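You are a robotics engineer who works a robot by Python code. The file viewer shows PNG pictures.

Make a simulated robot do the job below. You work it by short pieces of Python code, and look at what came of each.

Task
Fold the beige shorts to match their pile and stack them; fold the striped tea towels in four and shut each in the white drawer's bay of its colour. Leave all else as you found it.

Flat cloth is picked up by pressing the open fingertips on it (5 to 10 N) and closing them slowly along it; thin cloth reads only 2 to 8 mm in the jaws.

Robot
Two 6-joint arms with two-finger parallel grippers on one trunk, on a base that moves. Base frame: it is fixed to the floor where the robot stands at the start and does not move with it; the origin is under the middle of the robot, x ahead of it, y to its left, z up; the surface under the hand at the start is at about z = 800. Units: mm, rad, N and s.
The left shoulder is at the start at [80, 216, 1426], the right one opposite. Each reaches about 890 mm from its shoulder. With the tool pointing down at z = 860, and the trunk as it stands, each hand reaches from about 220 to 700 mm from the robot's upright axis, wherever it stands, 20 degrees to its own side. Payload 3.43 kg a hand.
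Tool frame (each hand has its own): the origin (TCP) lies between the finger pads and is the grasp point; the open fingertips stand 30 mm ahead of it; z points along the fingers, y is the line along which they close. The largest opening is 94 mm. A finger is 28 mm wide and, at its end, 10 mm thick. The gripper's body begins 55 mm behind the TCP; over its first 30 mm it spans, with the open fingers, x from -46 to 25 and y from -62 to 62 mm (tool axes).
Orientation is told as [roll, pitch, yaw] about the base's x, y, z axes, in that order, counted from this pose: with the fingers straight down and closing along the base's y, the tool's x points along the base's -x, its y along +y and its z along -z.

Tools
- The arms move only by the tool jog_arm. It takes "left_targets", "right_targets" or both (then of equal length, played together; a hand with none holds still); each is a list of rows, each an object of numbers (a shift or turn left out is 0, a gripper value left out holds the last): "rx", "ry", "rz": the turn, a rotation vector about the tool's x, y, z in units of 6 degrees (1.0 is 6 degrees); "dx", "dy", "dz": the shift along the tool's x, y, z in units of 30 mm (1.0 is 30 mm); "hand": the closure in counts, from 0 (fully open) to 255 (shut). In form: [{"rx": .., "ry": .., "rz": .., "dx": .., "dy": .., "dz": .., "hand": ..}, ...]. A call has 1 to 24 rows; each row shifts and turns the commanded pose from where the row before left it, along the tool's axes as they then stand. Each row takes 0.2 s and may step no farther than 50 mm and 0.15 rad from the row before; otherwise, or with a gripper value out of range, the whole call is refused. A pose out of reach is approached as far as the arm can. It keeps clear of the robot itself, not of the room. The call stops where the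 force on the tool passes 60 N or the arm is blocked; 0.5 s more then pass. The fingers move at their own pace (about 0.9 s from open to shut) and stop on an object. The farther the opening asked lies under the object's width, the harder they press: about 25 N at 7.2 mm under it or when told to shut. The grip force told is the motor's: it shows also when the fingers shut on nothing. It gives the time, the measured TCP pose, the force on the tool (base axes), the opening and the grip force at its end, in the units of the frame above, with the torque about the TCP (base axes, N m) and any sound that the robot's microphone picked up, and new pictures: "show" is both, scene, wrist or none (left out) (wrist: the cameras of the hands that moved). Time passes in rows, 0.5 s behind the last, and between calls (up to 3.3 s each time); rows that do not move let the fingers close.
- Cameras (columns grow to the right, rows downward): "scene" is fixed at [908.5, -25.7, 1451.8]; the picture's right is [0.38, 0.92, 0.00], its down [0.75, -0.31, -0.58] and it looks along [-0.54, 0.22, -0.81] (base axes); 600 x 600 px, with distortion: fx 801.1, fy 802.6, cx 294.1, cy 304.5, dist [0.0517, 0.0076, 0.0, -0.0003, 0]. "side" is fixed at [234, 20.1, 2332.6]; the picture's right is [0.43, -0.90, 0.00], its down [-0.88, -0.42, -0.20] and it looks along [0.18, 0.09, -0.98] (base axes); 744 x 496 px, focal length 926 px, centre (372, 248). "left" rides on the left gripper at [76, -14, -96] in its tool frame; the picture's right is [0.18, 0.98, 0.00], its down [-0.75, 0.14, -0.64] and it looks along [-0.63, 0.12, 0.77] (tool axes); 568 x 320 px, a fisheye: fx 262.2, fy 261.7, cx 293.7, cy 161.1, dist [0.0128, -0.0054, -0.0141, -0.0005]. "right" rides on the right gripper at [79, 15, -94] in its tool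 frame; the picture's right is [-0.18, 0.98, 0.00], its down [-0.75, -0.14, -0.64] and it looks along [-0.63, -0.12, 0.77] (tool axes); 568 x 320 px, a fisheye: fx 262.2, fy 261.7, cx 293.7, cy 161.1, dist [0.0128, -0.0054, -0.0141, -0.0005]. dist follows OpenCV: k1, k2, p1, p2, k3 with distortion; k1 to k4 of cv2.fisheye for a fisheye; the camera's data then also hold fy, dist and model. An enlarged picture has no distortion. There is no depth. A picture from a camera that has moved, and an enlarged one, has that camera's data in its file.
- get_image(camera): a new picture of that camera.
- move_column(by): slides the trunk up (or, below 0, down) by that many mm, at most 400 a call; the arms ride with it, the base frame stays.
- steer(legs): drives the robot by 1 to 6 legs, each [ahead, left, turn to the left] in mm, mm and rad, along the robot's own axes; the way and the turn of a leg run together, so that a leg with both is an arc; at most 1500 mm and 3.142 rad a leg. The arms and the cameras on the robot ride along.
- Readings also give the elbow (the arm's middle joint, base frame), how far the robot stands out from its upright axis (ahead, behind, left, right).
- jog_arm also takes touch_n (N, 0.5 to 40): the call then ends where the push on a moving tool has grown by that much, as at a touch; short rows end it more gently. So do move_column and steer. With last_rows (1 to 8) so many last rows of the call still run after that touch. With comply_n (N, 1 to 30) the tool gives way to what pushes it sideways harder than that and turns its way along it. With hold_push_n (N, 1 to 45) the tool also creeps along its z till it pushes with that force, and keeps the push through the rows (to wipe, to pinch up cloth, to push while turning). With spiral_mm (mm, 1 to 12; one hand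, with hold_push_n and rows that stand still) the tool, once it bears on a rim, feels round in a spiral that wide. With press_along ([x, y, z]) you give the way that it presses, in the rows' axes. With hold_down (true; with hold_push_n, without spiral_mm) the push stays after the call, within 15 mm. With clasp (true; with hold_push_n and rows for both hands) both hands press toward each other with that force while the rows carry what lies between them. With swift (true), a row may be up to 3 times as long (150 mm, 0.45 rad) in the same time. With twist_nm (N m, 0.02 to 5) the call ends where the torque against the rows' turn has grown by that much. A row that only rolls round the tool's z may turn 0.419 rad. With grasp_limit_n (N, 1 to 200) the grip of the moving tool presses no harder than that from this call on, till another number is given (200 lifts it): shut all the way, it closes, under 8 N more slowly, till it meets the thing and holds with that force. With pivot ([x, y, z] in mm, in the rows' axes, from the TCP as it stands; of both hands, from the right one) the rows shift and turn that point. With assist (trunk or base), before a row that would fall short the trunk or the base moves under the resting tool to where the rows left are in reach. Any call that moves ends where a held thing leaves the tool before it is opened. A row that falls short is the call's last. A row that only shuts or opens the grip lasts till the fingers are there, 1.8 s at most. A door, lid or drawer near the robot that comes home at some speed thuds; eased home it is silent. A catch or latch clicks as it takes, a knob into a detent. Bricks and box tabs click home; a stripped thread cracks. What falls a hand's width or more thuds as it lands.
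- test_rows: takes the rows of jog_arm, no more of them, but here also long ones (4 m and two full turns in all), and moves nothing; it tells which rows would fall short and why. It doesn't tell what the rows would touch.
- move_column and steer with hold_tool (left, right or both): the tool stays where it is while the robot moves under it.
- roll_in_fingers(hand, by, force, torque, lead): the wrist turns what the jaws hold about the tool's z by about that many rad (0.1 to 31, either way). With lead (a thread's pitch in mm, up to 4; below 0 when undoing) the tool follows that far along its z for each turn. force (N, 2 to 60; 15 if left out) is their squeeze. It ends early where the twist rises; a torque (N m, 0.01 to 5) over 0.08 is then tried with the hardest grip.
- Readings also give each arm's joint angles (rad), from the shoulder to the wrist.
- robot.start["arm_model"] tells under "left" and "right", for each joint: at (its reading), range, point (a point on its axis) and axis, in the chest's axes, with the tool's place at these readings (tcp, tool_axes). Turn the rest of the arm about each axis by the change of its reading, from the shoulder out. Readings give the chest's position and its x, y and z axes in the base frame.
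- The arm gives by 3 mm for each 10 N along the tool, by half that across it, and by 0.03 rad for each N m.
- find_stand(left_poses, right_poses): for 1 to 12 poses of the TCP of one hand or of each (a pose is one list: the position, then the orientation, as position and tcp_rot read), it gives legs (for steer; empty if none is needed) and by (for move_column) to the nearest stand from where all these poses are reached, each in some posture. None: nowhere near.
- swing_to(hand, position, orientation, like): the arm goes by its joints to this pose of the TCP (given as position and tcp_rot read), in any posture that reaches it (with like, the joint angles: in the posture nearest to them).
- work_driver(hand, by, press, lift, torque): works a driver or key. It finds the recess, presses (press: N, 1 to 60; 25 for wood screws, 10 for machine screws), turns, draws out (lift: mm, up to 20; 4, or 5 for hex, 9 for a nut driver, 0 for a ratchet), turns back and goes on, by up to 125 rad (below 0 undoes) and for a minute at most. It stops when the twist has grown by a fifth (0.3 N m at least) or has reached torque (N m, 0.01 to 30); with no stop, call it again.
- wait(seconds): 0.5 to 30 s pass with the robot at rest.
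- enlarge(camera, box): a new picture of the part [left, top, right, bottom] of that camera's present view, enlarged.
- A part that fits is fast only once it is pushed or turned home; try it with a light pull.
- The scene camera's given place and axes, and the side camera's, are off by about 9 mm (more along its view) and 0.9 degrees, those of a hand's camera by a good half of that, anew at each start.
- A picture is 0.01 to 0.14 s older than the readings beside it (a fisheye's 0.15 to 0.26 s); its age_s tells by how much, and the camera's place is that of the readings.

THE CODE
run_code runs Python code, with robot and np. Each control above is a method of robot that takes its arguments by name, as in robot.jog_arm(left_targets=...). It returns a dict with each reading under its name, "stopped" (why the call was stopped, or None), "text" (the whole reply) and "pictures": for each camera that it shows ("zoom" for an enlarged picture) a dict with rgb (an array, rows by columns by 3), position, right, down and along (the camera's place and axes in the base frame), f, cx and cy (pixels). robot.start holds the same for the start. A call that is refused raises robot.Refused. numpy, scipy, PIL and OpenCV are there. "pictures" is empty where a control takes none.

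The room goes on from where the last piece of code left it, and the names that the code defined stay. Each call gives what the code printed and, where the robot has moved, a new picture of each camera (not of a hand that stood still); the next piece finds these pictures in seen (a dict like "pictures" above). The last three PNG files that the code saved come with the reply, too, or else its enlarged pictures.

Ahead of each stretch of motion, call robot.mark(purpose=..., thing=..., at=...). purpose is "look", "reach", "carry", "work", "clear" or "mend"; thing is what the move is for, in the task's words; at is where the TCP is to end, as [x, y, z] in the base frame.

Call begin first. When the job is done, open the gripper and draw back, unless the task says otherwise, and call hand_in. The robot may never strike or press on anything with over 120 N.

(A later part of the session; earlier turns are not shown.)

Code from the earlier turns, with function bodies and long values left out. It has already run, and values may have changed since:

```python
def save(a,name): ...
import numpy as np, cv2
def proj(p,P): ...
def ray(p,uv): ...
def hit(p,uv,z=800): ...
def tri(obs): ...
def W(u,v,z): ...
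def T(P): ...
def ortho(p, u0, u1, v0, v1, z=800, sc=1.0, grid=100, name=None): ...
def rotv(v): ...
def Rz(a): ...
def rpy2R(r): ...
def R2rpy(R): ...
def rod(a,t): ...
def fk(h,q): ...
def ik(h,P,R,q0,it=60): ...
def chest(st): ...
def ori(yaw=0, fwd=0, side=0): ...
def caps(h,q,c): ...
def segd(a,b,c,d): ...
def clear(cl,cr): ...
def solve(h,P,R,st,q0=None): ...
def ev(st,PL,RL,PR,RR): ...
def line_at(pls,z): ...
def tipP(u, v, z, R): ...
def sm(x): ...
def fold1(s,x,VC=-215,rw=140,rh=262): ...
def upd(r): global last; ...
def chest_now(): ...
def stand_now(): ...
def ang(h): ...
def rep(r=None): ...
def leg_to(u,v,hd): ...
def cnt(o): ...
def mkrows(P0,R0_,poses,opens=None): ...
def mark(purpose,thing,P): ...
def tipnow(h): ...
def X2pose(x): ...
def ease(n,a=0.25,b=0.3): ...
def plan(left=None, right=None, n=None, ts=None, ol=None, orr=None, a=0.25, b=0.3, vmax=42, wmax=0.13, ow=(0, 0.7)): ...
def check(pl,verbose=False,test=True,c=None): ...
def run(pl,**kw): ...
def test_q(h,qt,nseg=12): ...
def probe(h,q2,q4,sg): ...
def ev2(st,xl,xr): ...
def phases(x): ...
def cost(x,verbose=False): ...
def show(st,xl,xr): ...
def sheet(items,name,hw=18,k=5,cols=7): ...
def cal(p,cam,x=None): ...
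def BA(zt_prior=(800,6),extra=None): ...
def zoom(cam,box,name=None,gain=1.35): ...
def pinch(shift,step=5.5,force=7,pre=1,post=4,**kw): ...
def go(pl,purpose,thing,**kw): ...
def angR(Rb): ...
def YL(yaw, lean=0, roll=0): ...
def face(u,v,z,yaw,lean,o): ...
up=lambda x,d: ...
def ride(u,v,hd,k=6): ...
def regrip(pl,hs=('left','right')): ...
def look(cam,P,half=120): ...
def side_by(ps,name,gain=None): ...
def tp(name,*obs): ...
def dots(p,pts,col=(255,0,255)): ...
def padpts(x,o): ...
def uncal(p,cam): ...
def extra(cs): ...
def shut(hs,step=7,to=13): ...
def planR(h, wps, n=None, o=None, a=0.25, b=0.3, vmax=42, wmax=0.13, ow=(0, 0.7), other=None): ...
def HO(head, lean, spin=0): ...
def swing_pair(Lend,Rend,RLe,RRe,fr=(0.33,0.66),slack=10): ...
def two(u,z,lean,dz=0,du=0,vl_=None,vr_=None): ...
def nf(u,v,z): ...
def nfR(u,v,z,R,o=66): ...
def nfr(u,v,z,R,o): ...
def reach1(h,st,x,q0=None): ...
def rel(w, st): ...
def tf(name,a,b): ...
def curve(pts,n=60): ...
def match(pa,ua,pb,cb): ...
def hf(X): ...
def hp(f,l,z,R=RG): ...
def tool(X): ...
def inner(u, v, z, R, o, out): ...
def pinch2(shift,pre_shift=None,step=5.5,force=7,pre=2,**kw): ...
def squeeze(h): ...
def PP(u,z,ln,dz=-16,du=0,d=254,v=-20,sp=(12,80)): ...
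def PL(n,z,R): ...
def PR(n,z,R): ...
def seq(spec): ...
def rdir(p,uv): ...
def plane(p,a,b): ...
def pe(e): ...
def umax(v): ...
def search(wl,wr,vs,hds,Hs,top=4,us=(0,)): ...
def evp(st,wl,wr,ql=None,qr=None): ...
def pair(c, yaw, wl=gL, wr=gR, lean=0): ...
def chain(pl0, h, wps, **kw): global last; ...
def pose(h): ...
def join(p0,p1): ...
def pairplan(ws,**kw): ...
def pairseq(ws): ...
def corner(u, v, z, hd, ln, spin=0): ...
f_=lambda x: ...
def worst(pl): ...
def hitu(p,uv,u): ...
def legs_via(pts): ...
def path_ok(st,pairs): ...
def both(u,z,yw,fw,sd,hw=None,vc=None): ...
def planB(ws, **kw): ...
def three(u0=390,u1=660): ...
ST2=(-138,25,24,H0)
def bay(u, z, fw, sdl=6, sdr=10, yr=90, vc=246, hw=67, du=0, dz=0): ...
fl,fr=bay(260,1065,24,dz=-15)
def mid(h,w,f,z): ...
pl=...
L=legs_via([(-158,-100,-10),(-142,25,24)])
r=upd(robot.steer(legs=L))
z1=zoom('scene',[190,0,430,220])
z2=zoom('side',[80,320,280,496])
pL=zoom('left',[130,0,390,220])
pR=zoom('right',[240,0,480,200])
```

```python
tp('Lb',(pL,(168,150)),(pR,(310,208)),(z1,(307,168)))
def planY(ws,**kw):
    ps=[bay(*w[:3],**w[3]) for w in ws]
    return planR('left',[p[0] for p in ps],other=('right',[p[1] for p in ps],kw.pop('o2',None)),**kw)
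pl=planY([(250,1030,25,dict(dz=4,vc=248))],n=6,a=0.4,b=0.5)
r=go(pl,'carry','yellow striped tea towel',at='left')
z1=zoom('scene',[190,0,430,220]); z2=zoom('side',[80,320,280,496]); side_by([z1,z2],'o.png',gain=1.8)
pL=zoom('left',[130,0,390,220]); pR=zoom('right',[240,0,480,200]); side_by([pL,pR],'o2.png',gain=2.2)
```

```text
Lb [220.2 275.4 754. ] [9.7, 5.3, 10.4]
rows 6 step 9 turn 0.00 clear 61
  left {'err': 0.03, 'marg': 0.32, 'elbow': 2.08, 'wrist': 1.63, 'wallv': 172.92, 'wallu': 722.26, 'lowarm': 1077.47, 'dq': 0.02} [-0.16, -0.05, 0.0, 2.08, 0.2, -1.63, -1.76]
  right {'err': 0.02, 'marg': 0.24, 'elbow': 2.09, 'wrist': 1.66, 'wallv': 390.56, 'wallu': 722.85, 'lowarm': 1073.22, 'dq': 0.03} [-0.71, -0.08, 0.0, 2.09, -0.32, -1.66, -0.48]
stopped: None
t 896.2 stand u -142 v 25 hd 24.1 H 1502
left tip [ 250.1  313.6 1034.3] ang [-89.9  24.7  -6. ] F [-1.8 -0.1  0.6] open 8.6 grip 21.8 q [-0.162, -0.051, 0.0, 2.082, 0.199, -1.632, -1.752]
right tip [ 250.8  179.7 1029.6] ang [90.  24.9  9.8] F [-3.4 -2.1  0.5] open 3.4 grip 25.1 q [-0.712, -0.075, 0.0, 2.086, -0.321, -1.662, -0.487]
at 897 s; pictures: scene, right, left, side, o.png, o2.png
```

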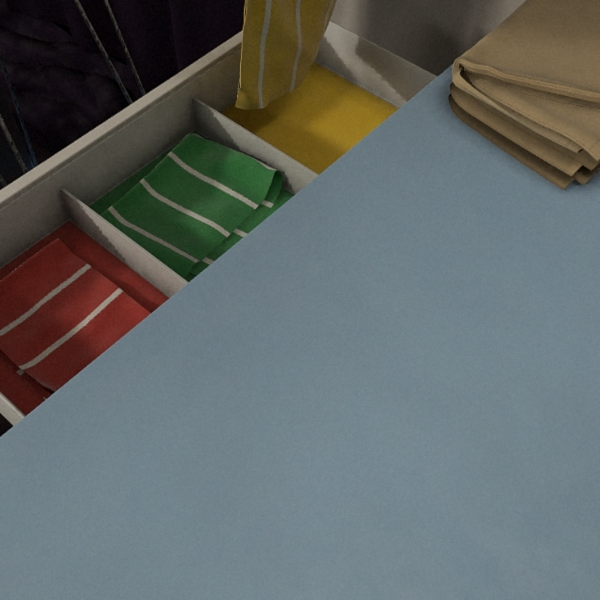

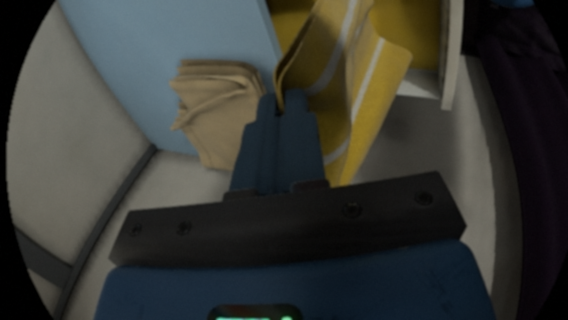

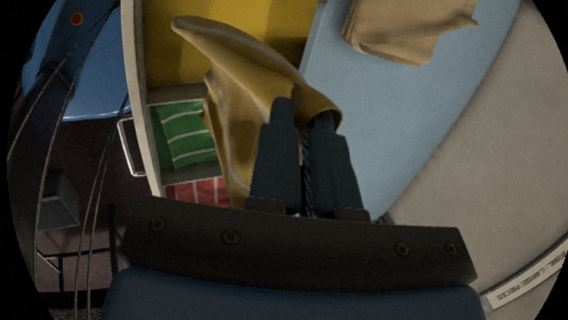

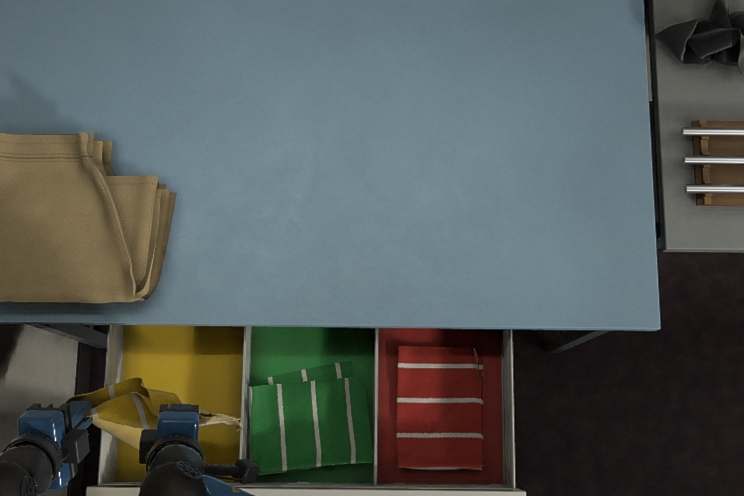

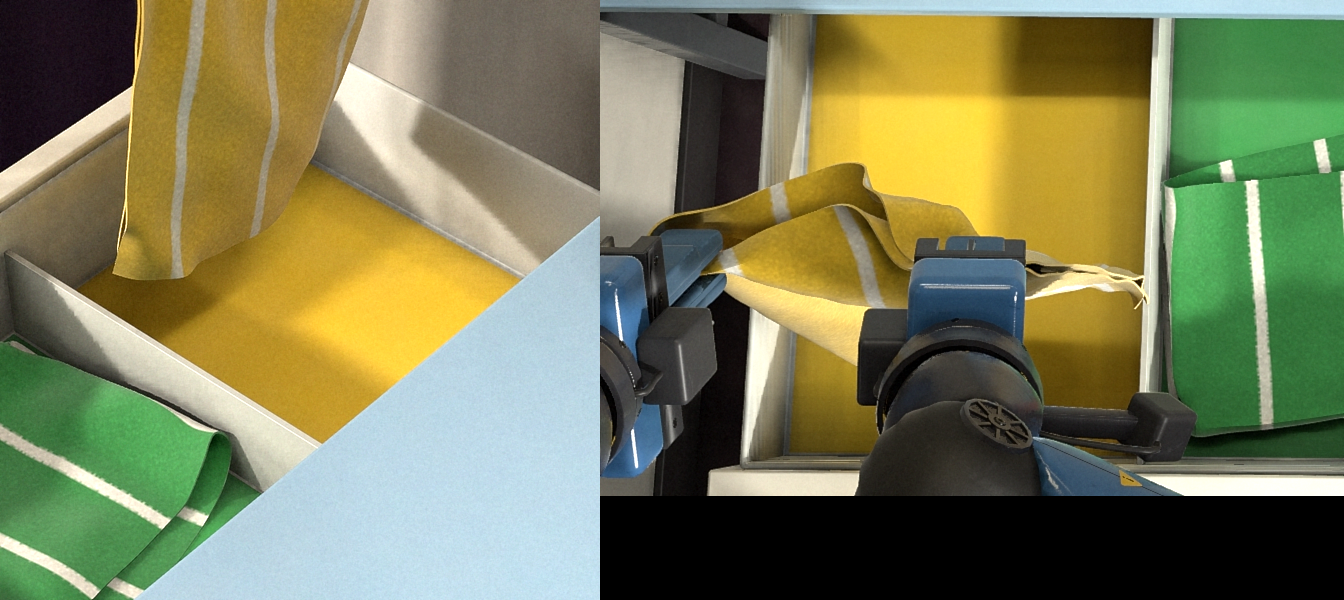

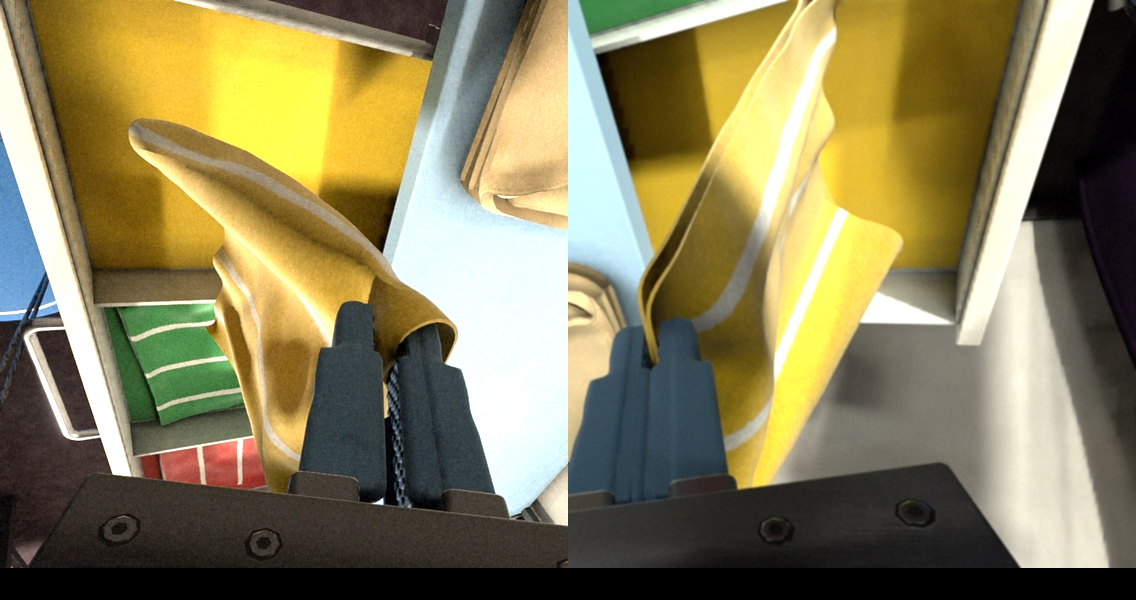

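```python
tp('R2',(z1,(113,273)),(z2,(545,287))); tp('R1',(z1,(116,250)),(z2,(535,306)))
tp('Lb',(pL,(133,130)),(pR,(332,243)))
tp('s3',(pL,(217,260)),(z1,(253,236)))
tp('s1',(z1,(177,277)),(pR,(264,28)))
print(T(hit(z2,(50,222),1030)),T(hit(z2,(262,164),1010)))
```

```text
R2 [238.2 124.9 782.8] [3.5, 3.5]
R1 [229.3 132.2 786.8] [0.3, 0.3]
Lb [192.5 286.5 764.5] [2.4, 2.4]
s3 [248.7 199.5 766.7] [9.2, 9.2]
s1 [247.4 152.9 765.2] [2.2, 2.2]
[ 265.8  336.  1030. ] [ 296.   239.6 1010. ]
at 897 s; pictures: none, as the robot has not moved
```

```python
pl=planY([(238,1022,25,dict(dz=15,vc=251))],n=5,a=0.4,b=0.5)
r=go(pl,'carry','yellow striped tea towel',at='left')
if r and not r.get('stopped'):
    mark('carry','yellow striped tea towel',pose('left')[0]-np.array([0,0,72]))
    r=upd(robot.move_column(by=-72)); rep(r)
z1=zoom('scene',[190,0,430,220]); z2=zoom('side',[80,320,280,496]); side_by([z1,z2],'o.png',gain=1.8)
pL=zoom('left',[110,0,390,220]); pR=zoom('right',[240,0,480,200]); side_by([pL,pR],'o2.png',gain=2.2)
```

```text
rows 5 step 5 turn 0.00 clear 61
  left {'err': 0.03, 'marg': 0.37, 'elbow': 2.08, 'wrist': 1.63, 'wallv': 169.92, 'wallu': 729.61, 'lowarm': 1078.43, 'dq': 0.01} [-0.14, -0.08, 0.0, 2.12, 0.21, -1.64, -1.77]
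  right {'err': 0.03, 'marg': 0.35, 'elbow': 2.07, 'wrist': 1.65, 'wallv': 387.55, 'wallu': 729.46, 'lowarm': 1065.22, 'dq': 0.01} [-0.75, -0.09, 0.0, 2.07, -0.34, -1.65, -0.44]
stopped: None
t 898.3 stand u -142 v 25 hd 24.1 H 1502
left tip [ 238.2  317.8 1037.2] ang [-89.9  25.4  -6. ] F [-0.5 -0.9 -1.2] open 8.6 grip 21.9 q [-0.136, -0.084, 0.0, 2.122, 0.213, -1.632, -1.773]
right tip [ 237.9  184.3 1022. ] ang [90.  25.3 10.2] F [-3.  -1.3  0.1] open 3.4 grip 24.9 q [-0.757, -0.091, 0.0, 2.073, -0.34, -1.641, -0.435]
stopped: None
t 899.8 stand u -142 v 25 hd 24.1 H 1430
left tip [238.9 317.9 964.9] ang [-89.9  25.4  -6. ] F [-0.3  3.1  0.1] open 8.6 grip 21.7 q [-0.136, -0.082, 0.0, 2.122, 0.213, -1.634, -1.772]
right tip [238.2 184.4 950.4] ang [90.  25.2 10.2] F [-4.3 -2.  -0.2] open 3.4 grip 24.7 q [-0.757, -0.089, 0.0, 2.075, -0.34, -1.644, -0.436]
at 900 s; pictures: scene, right, left, side, o.png, o2.png
```

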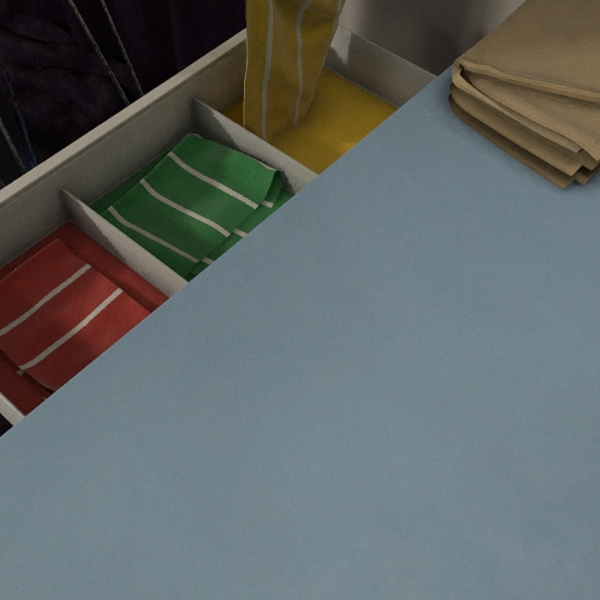

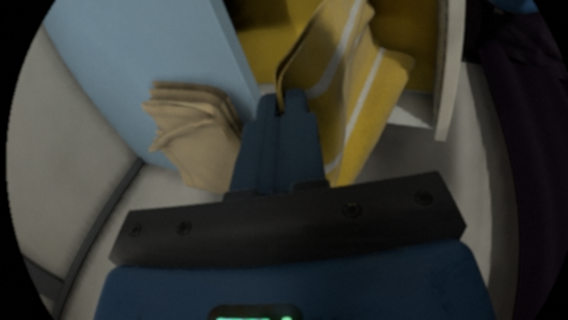

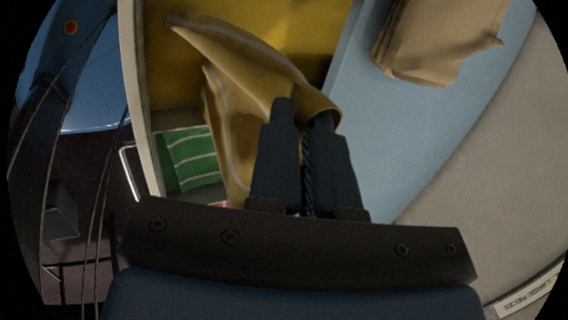

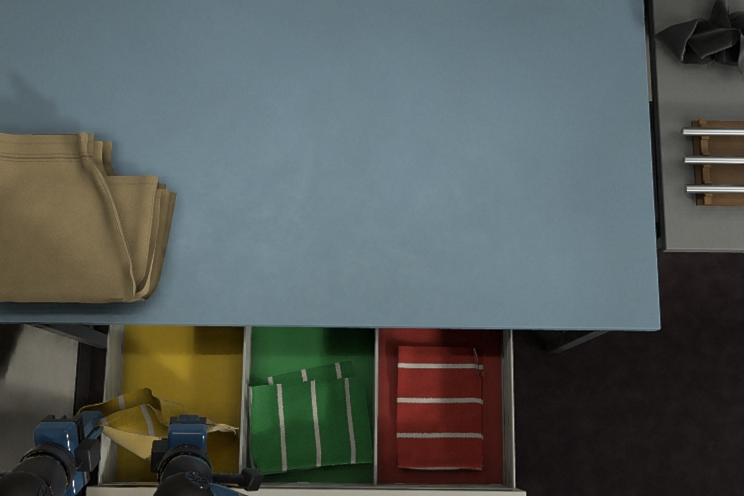

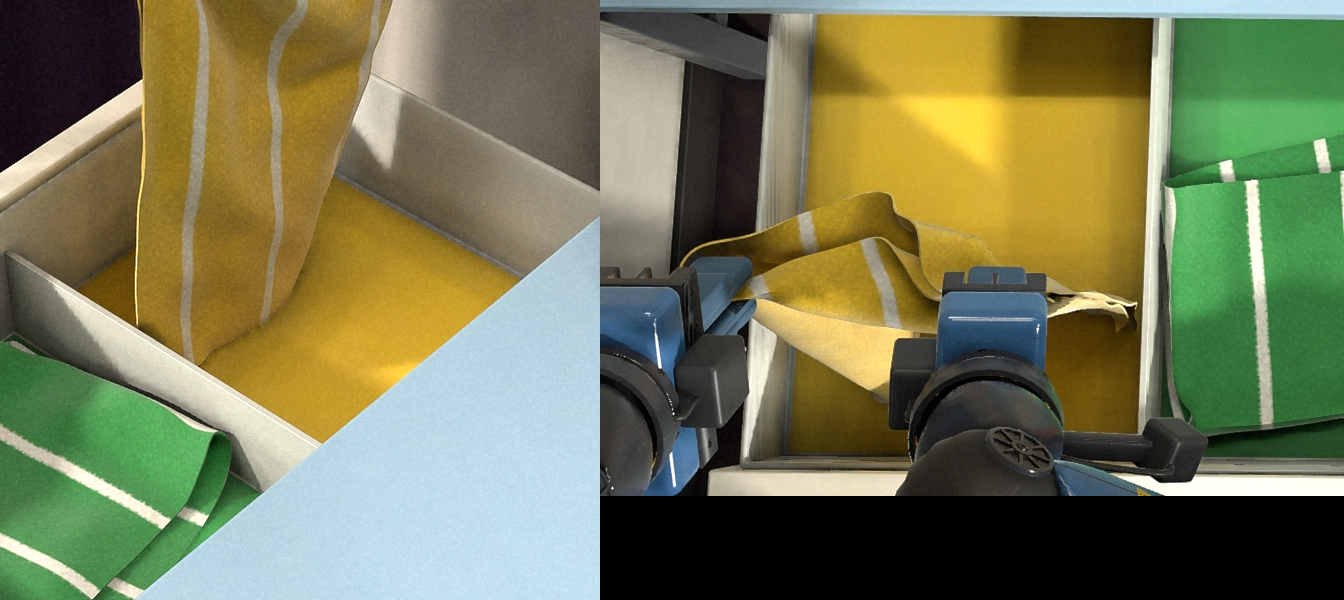

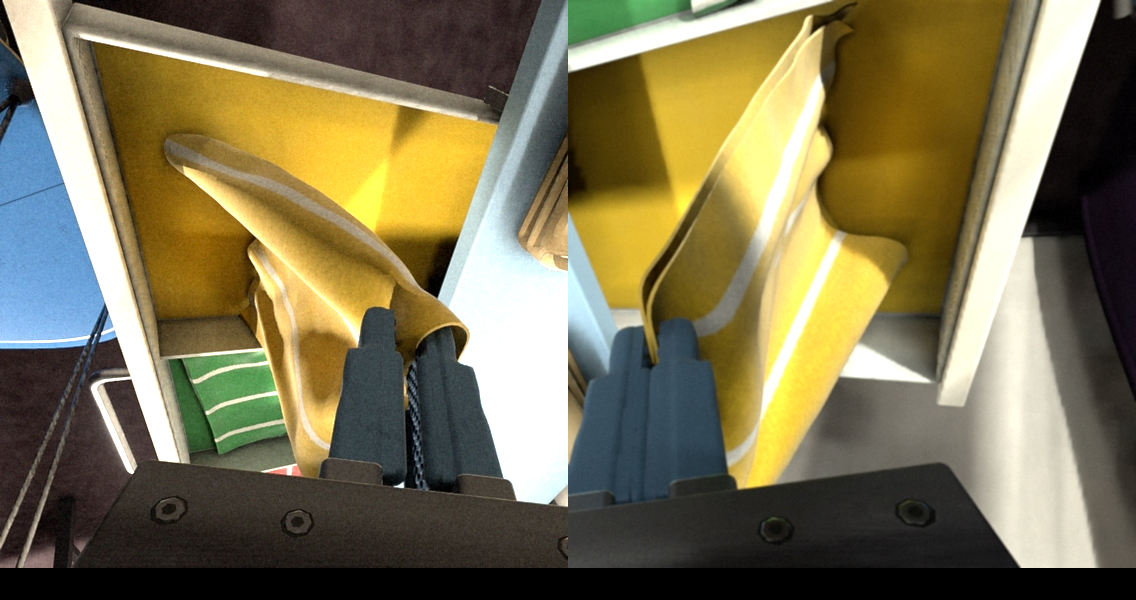

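```python
print(T(hit(pL,(168,150),700)),T(hit(pR,(338,245),700)),T(hit(pL,(255,245),700)),T(hit(pR,(270,235),700)),T(hit(pR,(283,30),703)))
K=dict(dz=15,vc=250,hw=69)
ws=[(200,946,14,K),(166,938,6,K),(168,922,6,K),(215,893,8,K),(290,824,10,K),(366,756,14,K)]
pl=planY(ws,n=22,a=0.15,b=0.25); check(pl)
```

```text
[173.3 294.1 700. ] [178.9 285.8 700. ] [232.4 224.2 700. ] [226.7 275.4 700. ] [221.2 156.4 703. ]
rows 22 step 22 turn 0.08 clear 63
  left {'err': 0.04, 'marg': 0.02, 'elbow': 0.92, 'wrist': 1.11, 'wallv': 167.27, 'wallu': 591.2, 'lowarm': 827.66, 'dq': 0.1} [-0.23, 0.4, 0.0, 0.92, 0.16, -1.11, -1.8]
  right {'err': 0.03, 'marg': 0.19, 'elbow': 1.19, 'wrist': 1.08, 'wallv': 387.94, 'wallu': 591.18, 'lowarm': 812.26, 'dq': 0.08} [-0.35, 0.18, 0.0, 1.19, -0.05, -1.08, -0.76]
  test: every row is in reach
at 900 s; pictures: scene, side
```

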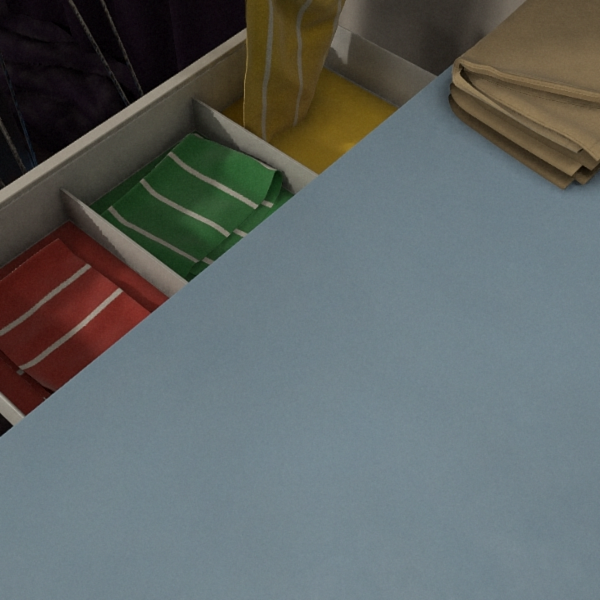

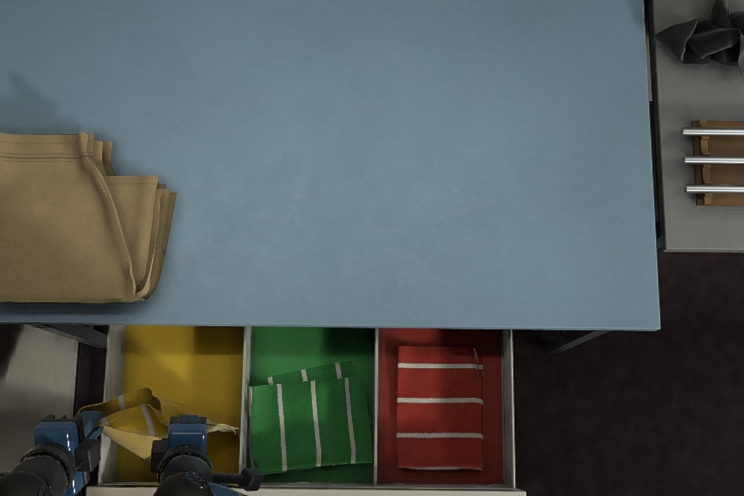

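```python
pl=planY([(212,948,17,dict(dz=15,vc=275,hw=69)),(190,943,11,dict(dz=15,vc=268,hw=69)),(167,938,6,K)],n=10,a=0.25,b=0.35)
cm,w=check(pl)
r=go(pl,'work','yellow striped tea towel',at='left')
z1=zoom('scene',[170,0,410,220]); z2=zoom('side',[80,320,280,496]); side_by([z1,z2],'o.png',gain=1.8)
pL=zoom('left',[150,0,410,200]); pR=zoom('right',[200,0,440,200]); side_by([pL,pR],'o2.png',gain=2.2)
```

```text
rows 10 step 11 turn 0.04 clear 63
  left {'err': 0.02, 'marg': 0.01, 'elbow': 2.1, 'wrist': 1.65, 'wallv': 142.54, 'wallu': 741.6, 'lowarm': 1008.91, 'dq': 0.06} [-0.13, -0.06, 0.0, 2.13, 0.14, -1.99, -1.79]
  right {'err': 0.04, 'marg': 0.2, 'elbow': 2.04, 'wrist': 1.65, 'wallv': 367.33, 'wallu': 741.88, 'lowarm': 994.3, 'dq': 0.04} [-0.73, -0.09, 0.0, 2.11, -0.03, -1.81, -0.42]
  test: every row is in reach
rows 10 step 11 turn 0.04 clear 63
  left {'err': 0.02, 'marg': 0.01, 'elbow': 2.1, 'wrist': 1.65, 'wallv': 142.54, 'wallu': 741.6, 'lowarm': 1008.91, 'dq': 0.06} [-0.13, -0.06, 0.0, 2.13, 0.14, -1.99, -1.79]
  right {'err': 0.04, 'marg': 0.2, 'elbow': 2.04, 'wrist': 1.65, 'wallv': 367.33, 'wallu': 741.88, 'lowarm': 994.3, 'dq': 0.04} [-0.73, -0.09, 0.0, 2.11, -0.03, -1.81, -0.42]
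stopped: None
t 902.7 stand u -142 v 24 hd 24.1 H 1430
left tip [166.3 319.5 953.3] ang [-90.3   6.   -5.9] F [-2.2  1.8  0.2] open 8.6 grip 22.0 q [-0.129, -0.058, 0.0, 2.129, 0.141, -1.997, -1.799]
right tip [166.1 180.5 937.7] ang [89.9  5.7 10.2] F [-0.9 -2.  -0.3] open 3.4 grip 25.5 q [-0.733, -0.096, 0.0, 2.108, -0.021, -1.81, -0.414]
at 903 s; pictures: scene, right, left, side, o.png, o2.png
```

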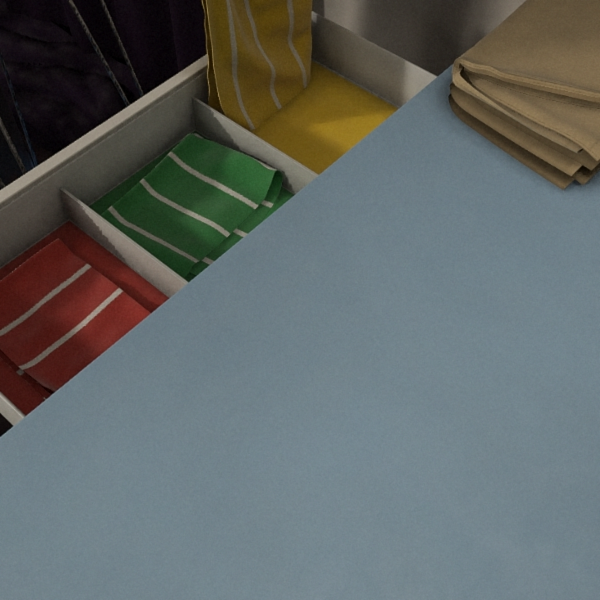

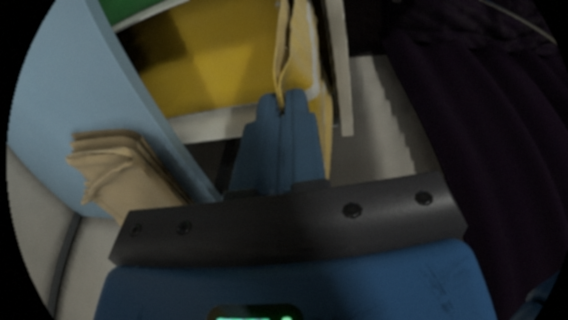

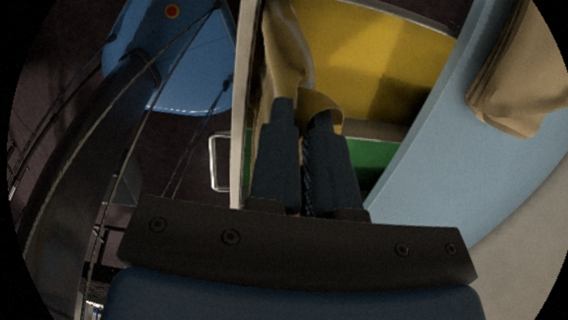

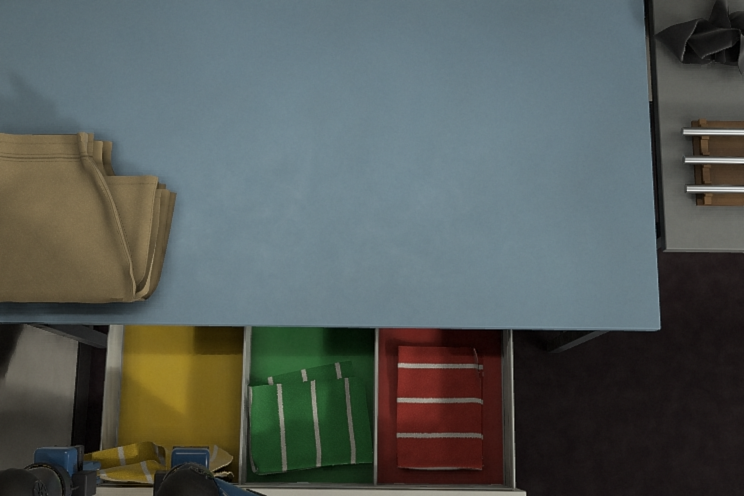

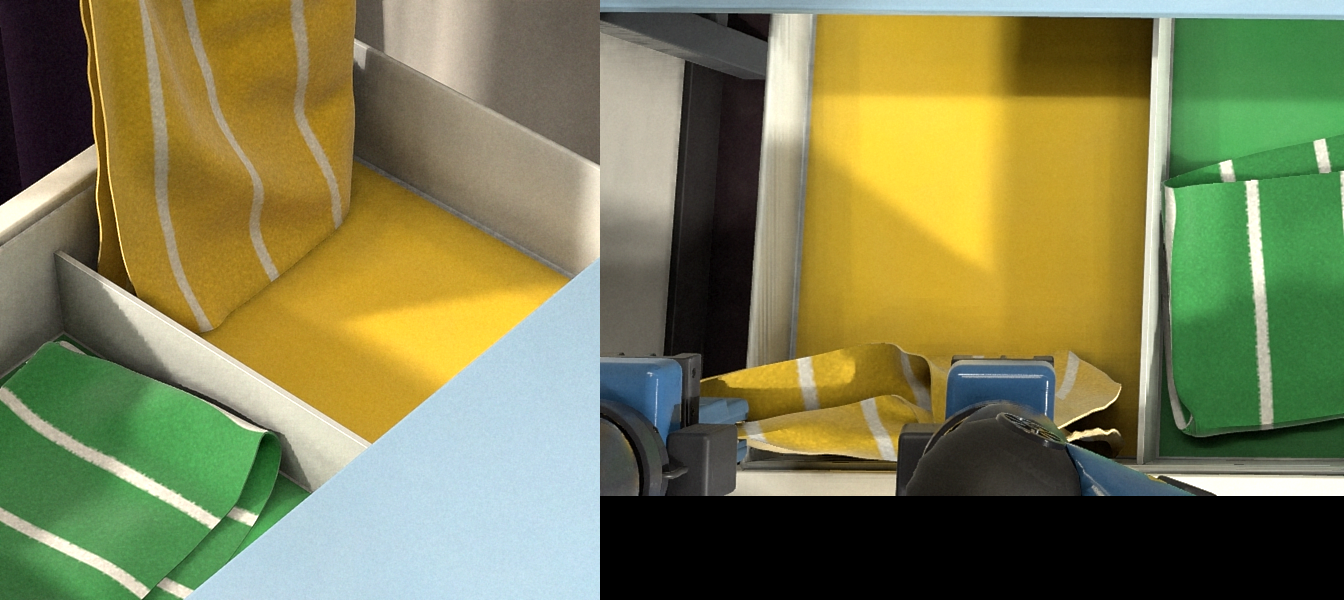

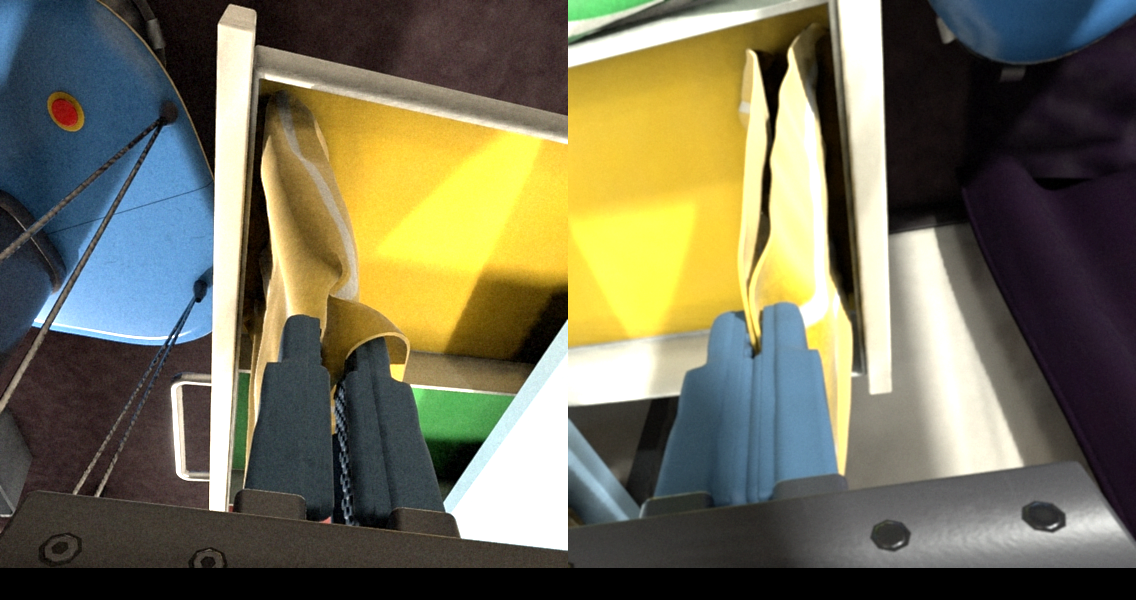

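```python
tp('s1',(z1,(206,331)),(pR,(172,106)),(z2,(472,352)))
for uv in ((206,331),(275,278),(338,228)): print(T(hit(z1,uv,680)),T(hit(z1,uv,695)))
tp('corner far',(pR,(180,49)),(z2,(521,388))); print(T(hit(pL,(280,95),685)),T(hit(pR,(245,28),690)))
```

```text
s1 [204.  183.6 684.7] [2.4, 3.3, 2.1]
[200.4 184.3 680. ] [212.3 172.8 695. ]
[200.  242.6 680. ] [211.8 230.  695. ]
[198.6 299.2 680. ] [210.5 285.5 695. ]
corner far [182.7 142.6 761.5] [0.3, 0.3]
[153.8 338.2 685. ] [154.4 154.4 690. ]
at 903 s; pictures: none, as the robot has not moved
```

```python
K=dict(dz=15,vc=249,hw=69)
pl=planY([(166,951,8,K),(166,955,9,K)],n=3,a=0.3,b=0.3)
p1=None
ps=[bay(*w[:3],**w[3]) for w in [(182,944,10,K),(218,913,11,K),(292,838,12,K),(368,762,15,K)]]
p1=chain(pl,'left',[p[0] for p in ps],other=('right',[p[1] for p in ps],None),n=19,a=0.25,b=0.3)
pl=join(pl,p1)
r=go(pl,'work','yellow striped tea towel',at='left')
z1=zoom('scene',[190,0,430,220]); z2=zoom('side',[80,320,280,496]); side_by([z1,z2],'o.png',gain=1.8)
pL=zoom('left',[40,0,380,240]); pR=zoom('right',[200,0,540,240]); side_by([pL,pR],'o2.png',gain=2.0)
```

```text
rows 22 step 18 turn 0.02 clear 69
  left {'err': 0.05, 'marg': 0.01, 'elbow': 0.96, 'wrist': 1.11, 'wallv': 167.75, 'wallu': 591.17, 'lowarm': 832.59, 'dq': 0.09} [-0.23, 0.39, 0.0, 0.96, 0.16, -1.11, -1.8]
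  right {'err': 0.02, 'marg': 0.16, 'elbow': 1.22, 'wrist': 1.08, 'wallv': 393.67, 'wallu': 591.15, 'lowarm': 817.21, 'dq': 0.07} [-0.35, 0.17, 0.0, 1.22, -0.07, -1.08, -0.75]
stopped: None
t 908.2 stand u -142 v 25 hd 24.1 H 1430
left tip [367.8 319.  776.1] ang [-89.9  15.1  -6.1] F [-0.9  1.6  0.8] open 8.6 grip 22.1 q [-0.232, 0.384, 0.0, 0.965, 0.166, -1.112, -1.799]
right tip [368.8 180.2 762.8] ang [90.3 14.9 10.1] F [-1.8 -1.1  1.1] open 3.4 grip 25.2 q [-0.349, 0.168, 0.0, 1.227, -0.065, -1.089, -0.763]
at 909 s; pictures: scene, right, left, side, o.png, o2.png
```

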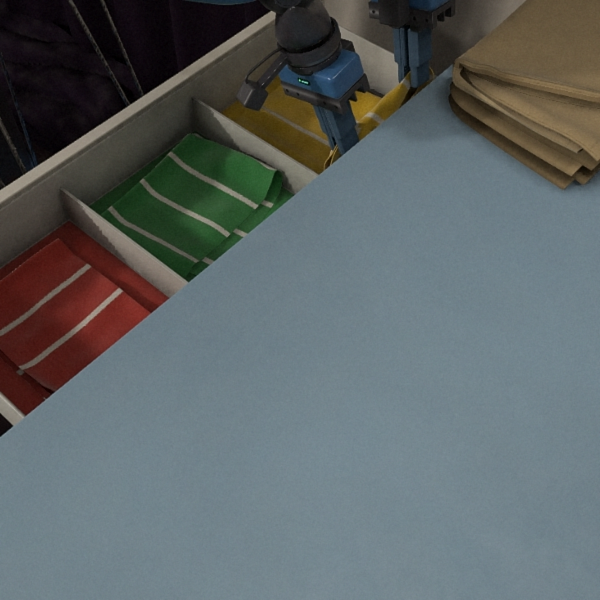

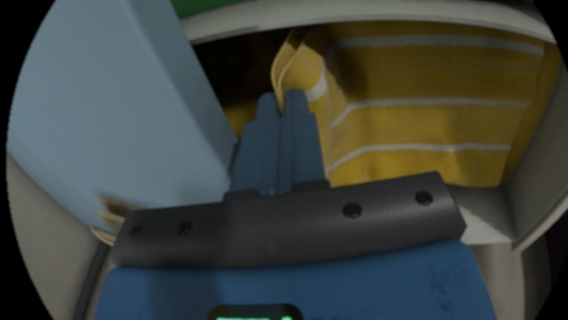

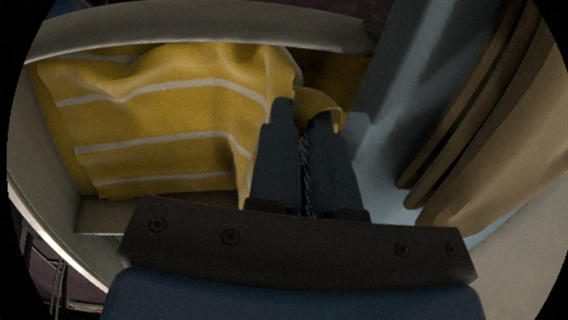

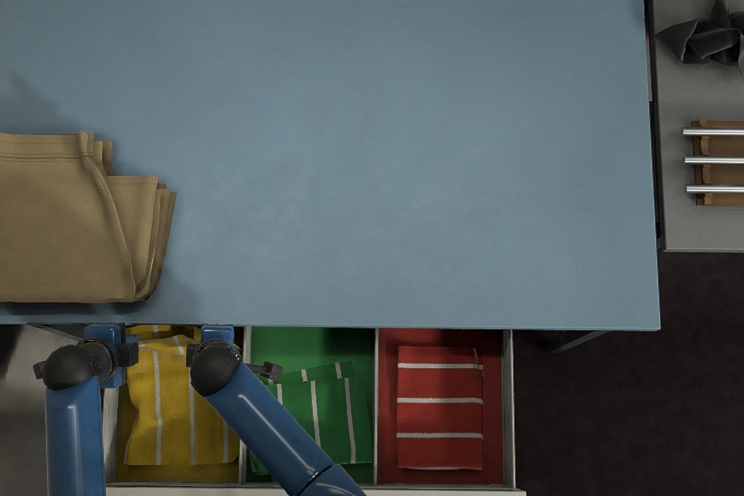

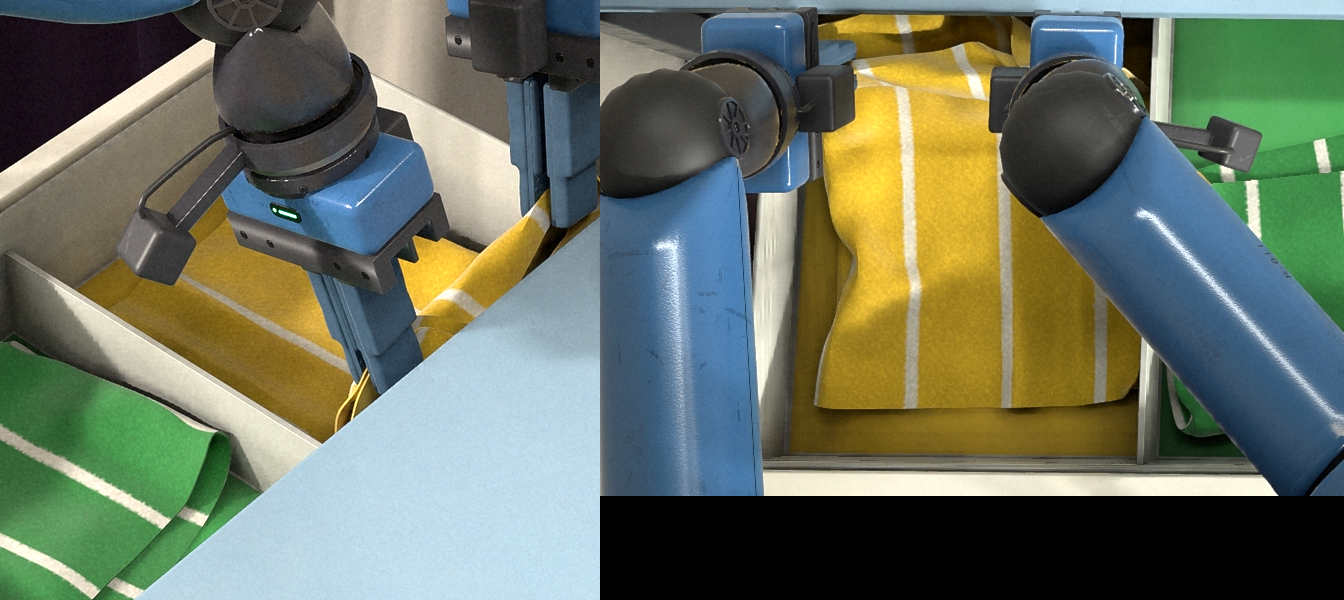

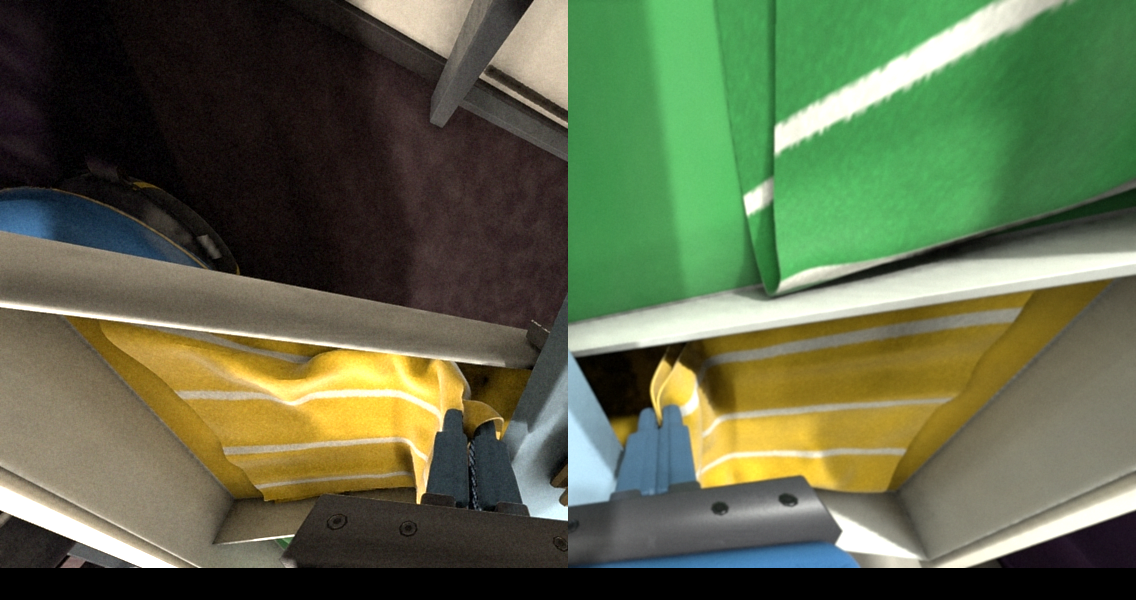

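```python
e1=T(hit(z2,(218,407),684)); e2=T(hit(z2,(500,404),682)); print(e1,e2)
u0=(e1[0]+e2[0])/2; d=u0-172
ws=[(335+d*0.5,768,13,dict(dz=15,vc=249,hw=69,yr=94)),(292+d,745,10,dict(dz=13,du=-5,vc=249,hw=69,yr=103)),(255+d,720,8,dict(dz=11,du=-10,vc=249,hw=69,yr=112)),(232+d,710,6,dict(dz=9,du=-13,vc=249,hw=69,yr=118))]
pl=planY(ws,n=13,a=0.3,b=0.4)
r=go(pl,'work','yellow striped tea towel',at='left')
def bayview():
    global z1,z2,pL,pR
    z1=zoom('scene',[200,20,420,220]); z2=zoom('side',[80,320,280,496]); side_by([z1,z2],'o.png',gain=1.8)
    pL=cal(robot.get_image(camera='left')['pictures']['left'],'left'); pR=cal(robot.get_image(camera='right')['pictures']['right'],'right')
    save(np.clip(np.vstack([cv2.resize(p['rgb'][:230],None,fx=2.2,fy=2.2,interpolation=cv2.INTER_CUBIC).astype(float) for p in (pL,pR)])*2.0,0,255),'o2.png')
bayview()
```

```text
[167.6 337.4 684. ] [171.1 166.2 682. ]
rows 13 step 19 turn 0.06 clear 58
  left {'err': 0.03, 'marg': 0.75, 'elbow': 0.99, 'wrist': 1.13, 'wallv': 167.9, 'wallu': 594.67, 'lowarm': 783.02, 'dq': 0.07} [-0.17, 0.07, 0.0, 1.23, 0.13, -1.23, -1.85]
  right {'err': 0.03, 'marg': 0.85, 'elbow': 1.24, 'wrist': 1.07, 'wallv': 381.01, 'wallu': 593.56, 'lowarm': 770.58, 'dq': 0.04} [-0.56, 0.02, 0.0, 1.26, 0.01, -1.07, -1.07]
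stopped: None
t 913.2 stand u -142 v 25 hd 24.1 H 1430
left tip [216.7 318.  720. ] ang [-90.1   6.   -5.9] F [-0.   1.3 -0.5] open 8.6 grip 21.4 q [-0.173, 0.073, 0.0, 1.234, 0.133, -1.232, -1.854]
right tip [229.1 179.5 709.5] ang [117.8   6.4   9.8] F [ 0.1 -0.7 -0.2] open 3.4 grip 25.1 q [-0.567, 0.014, 0.0, 1.26, 0.0, -1.07, -1.058]
at 914 s; pictures: scene, right, left, side, o.png, o2.png
```

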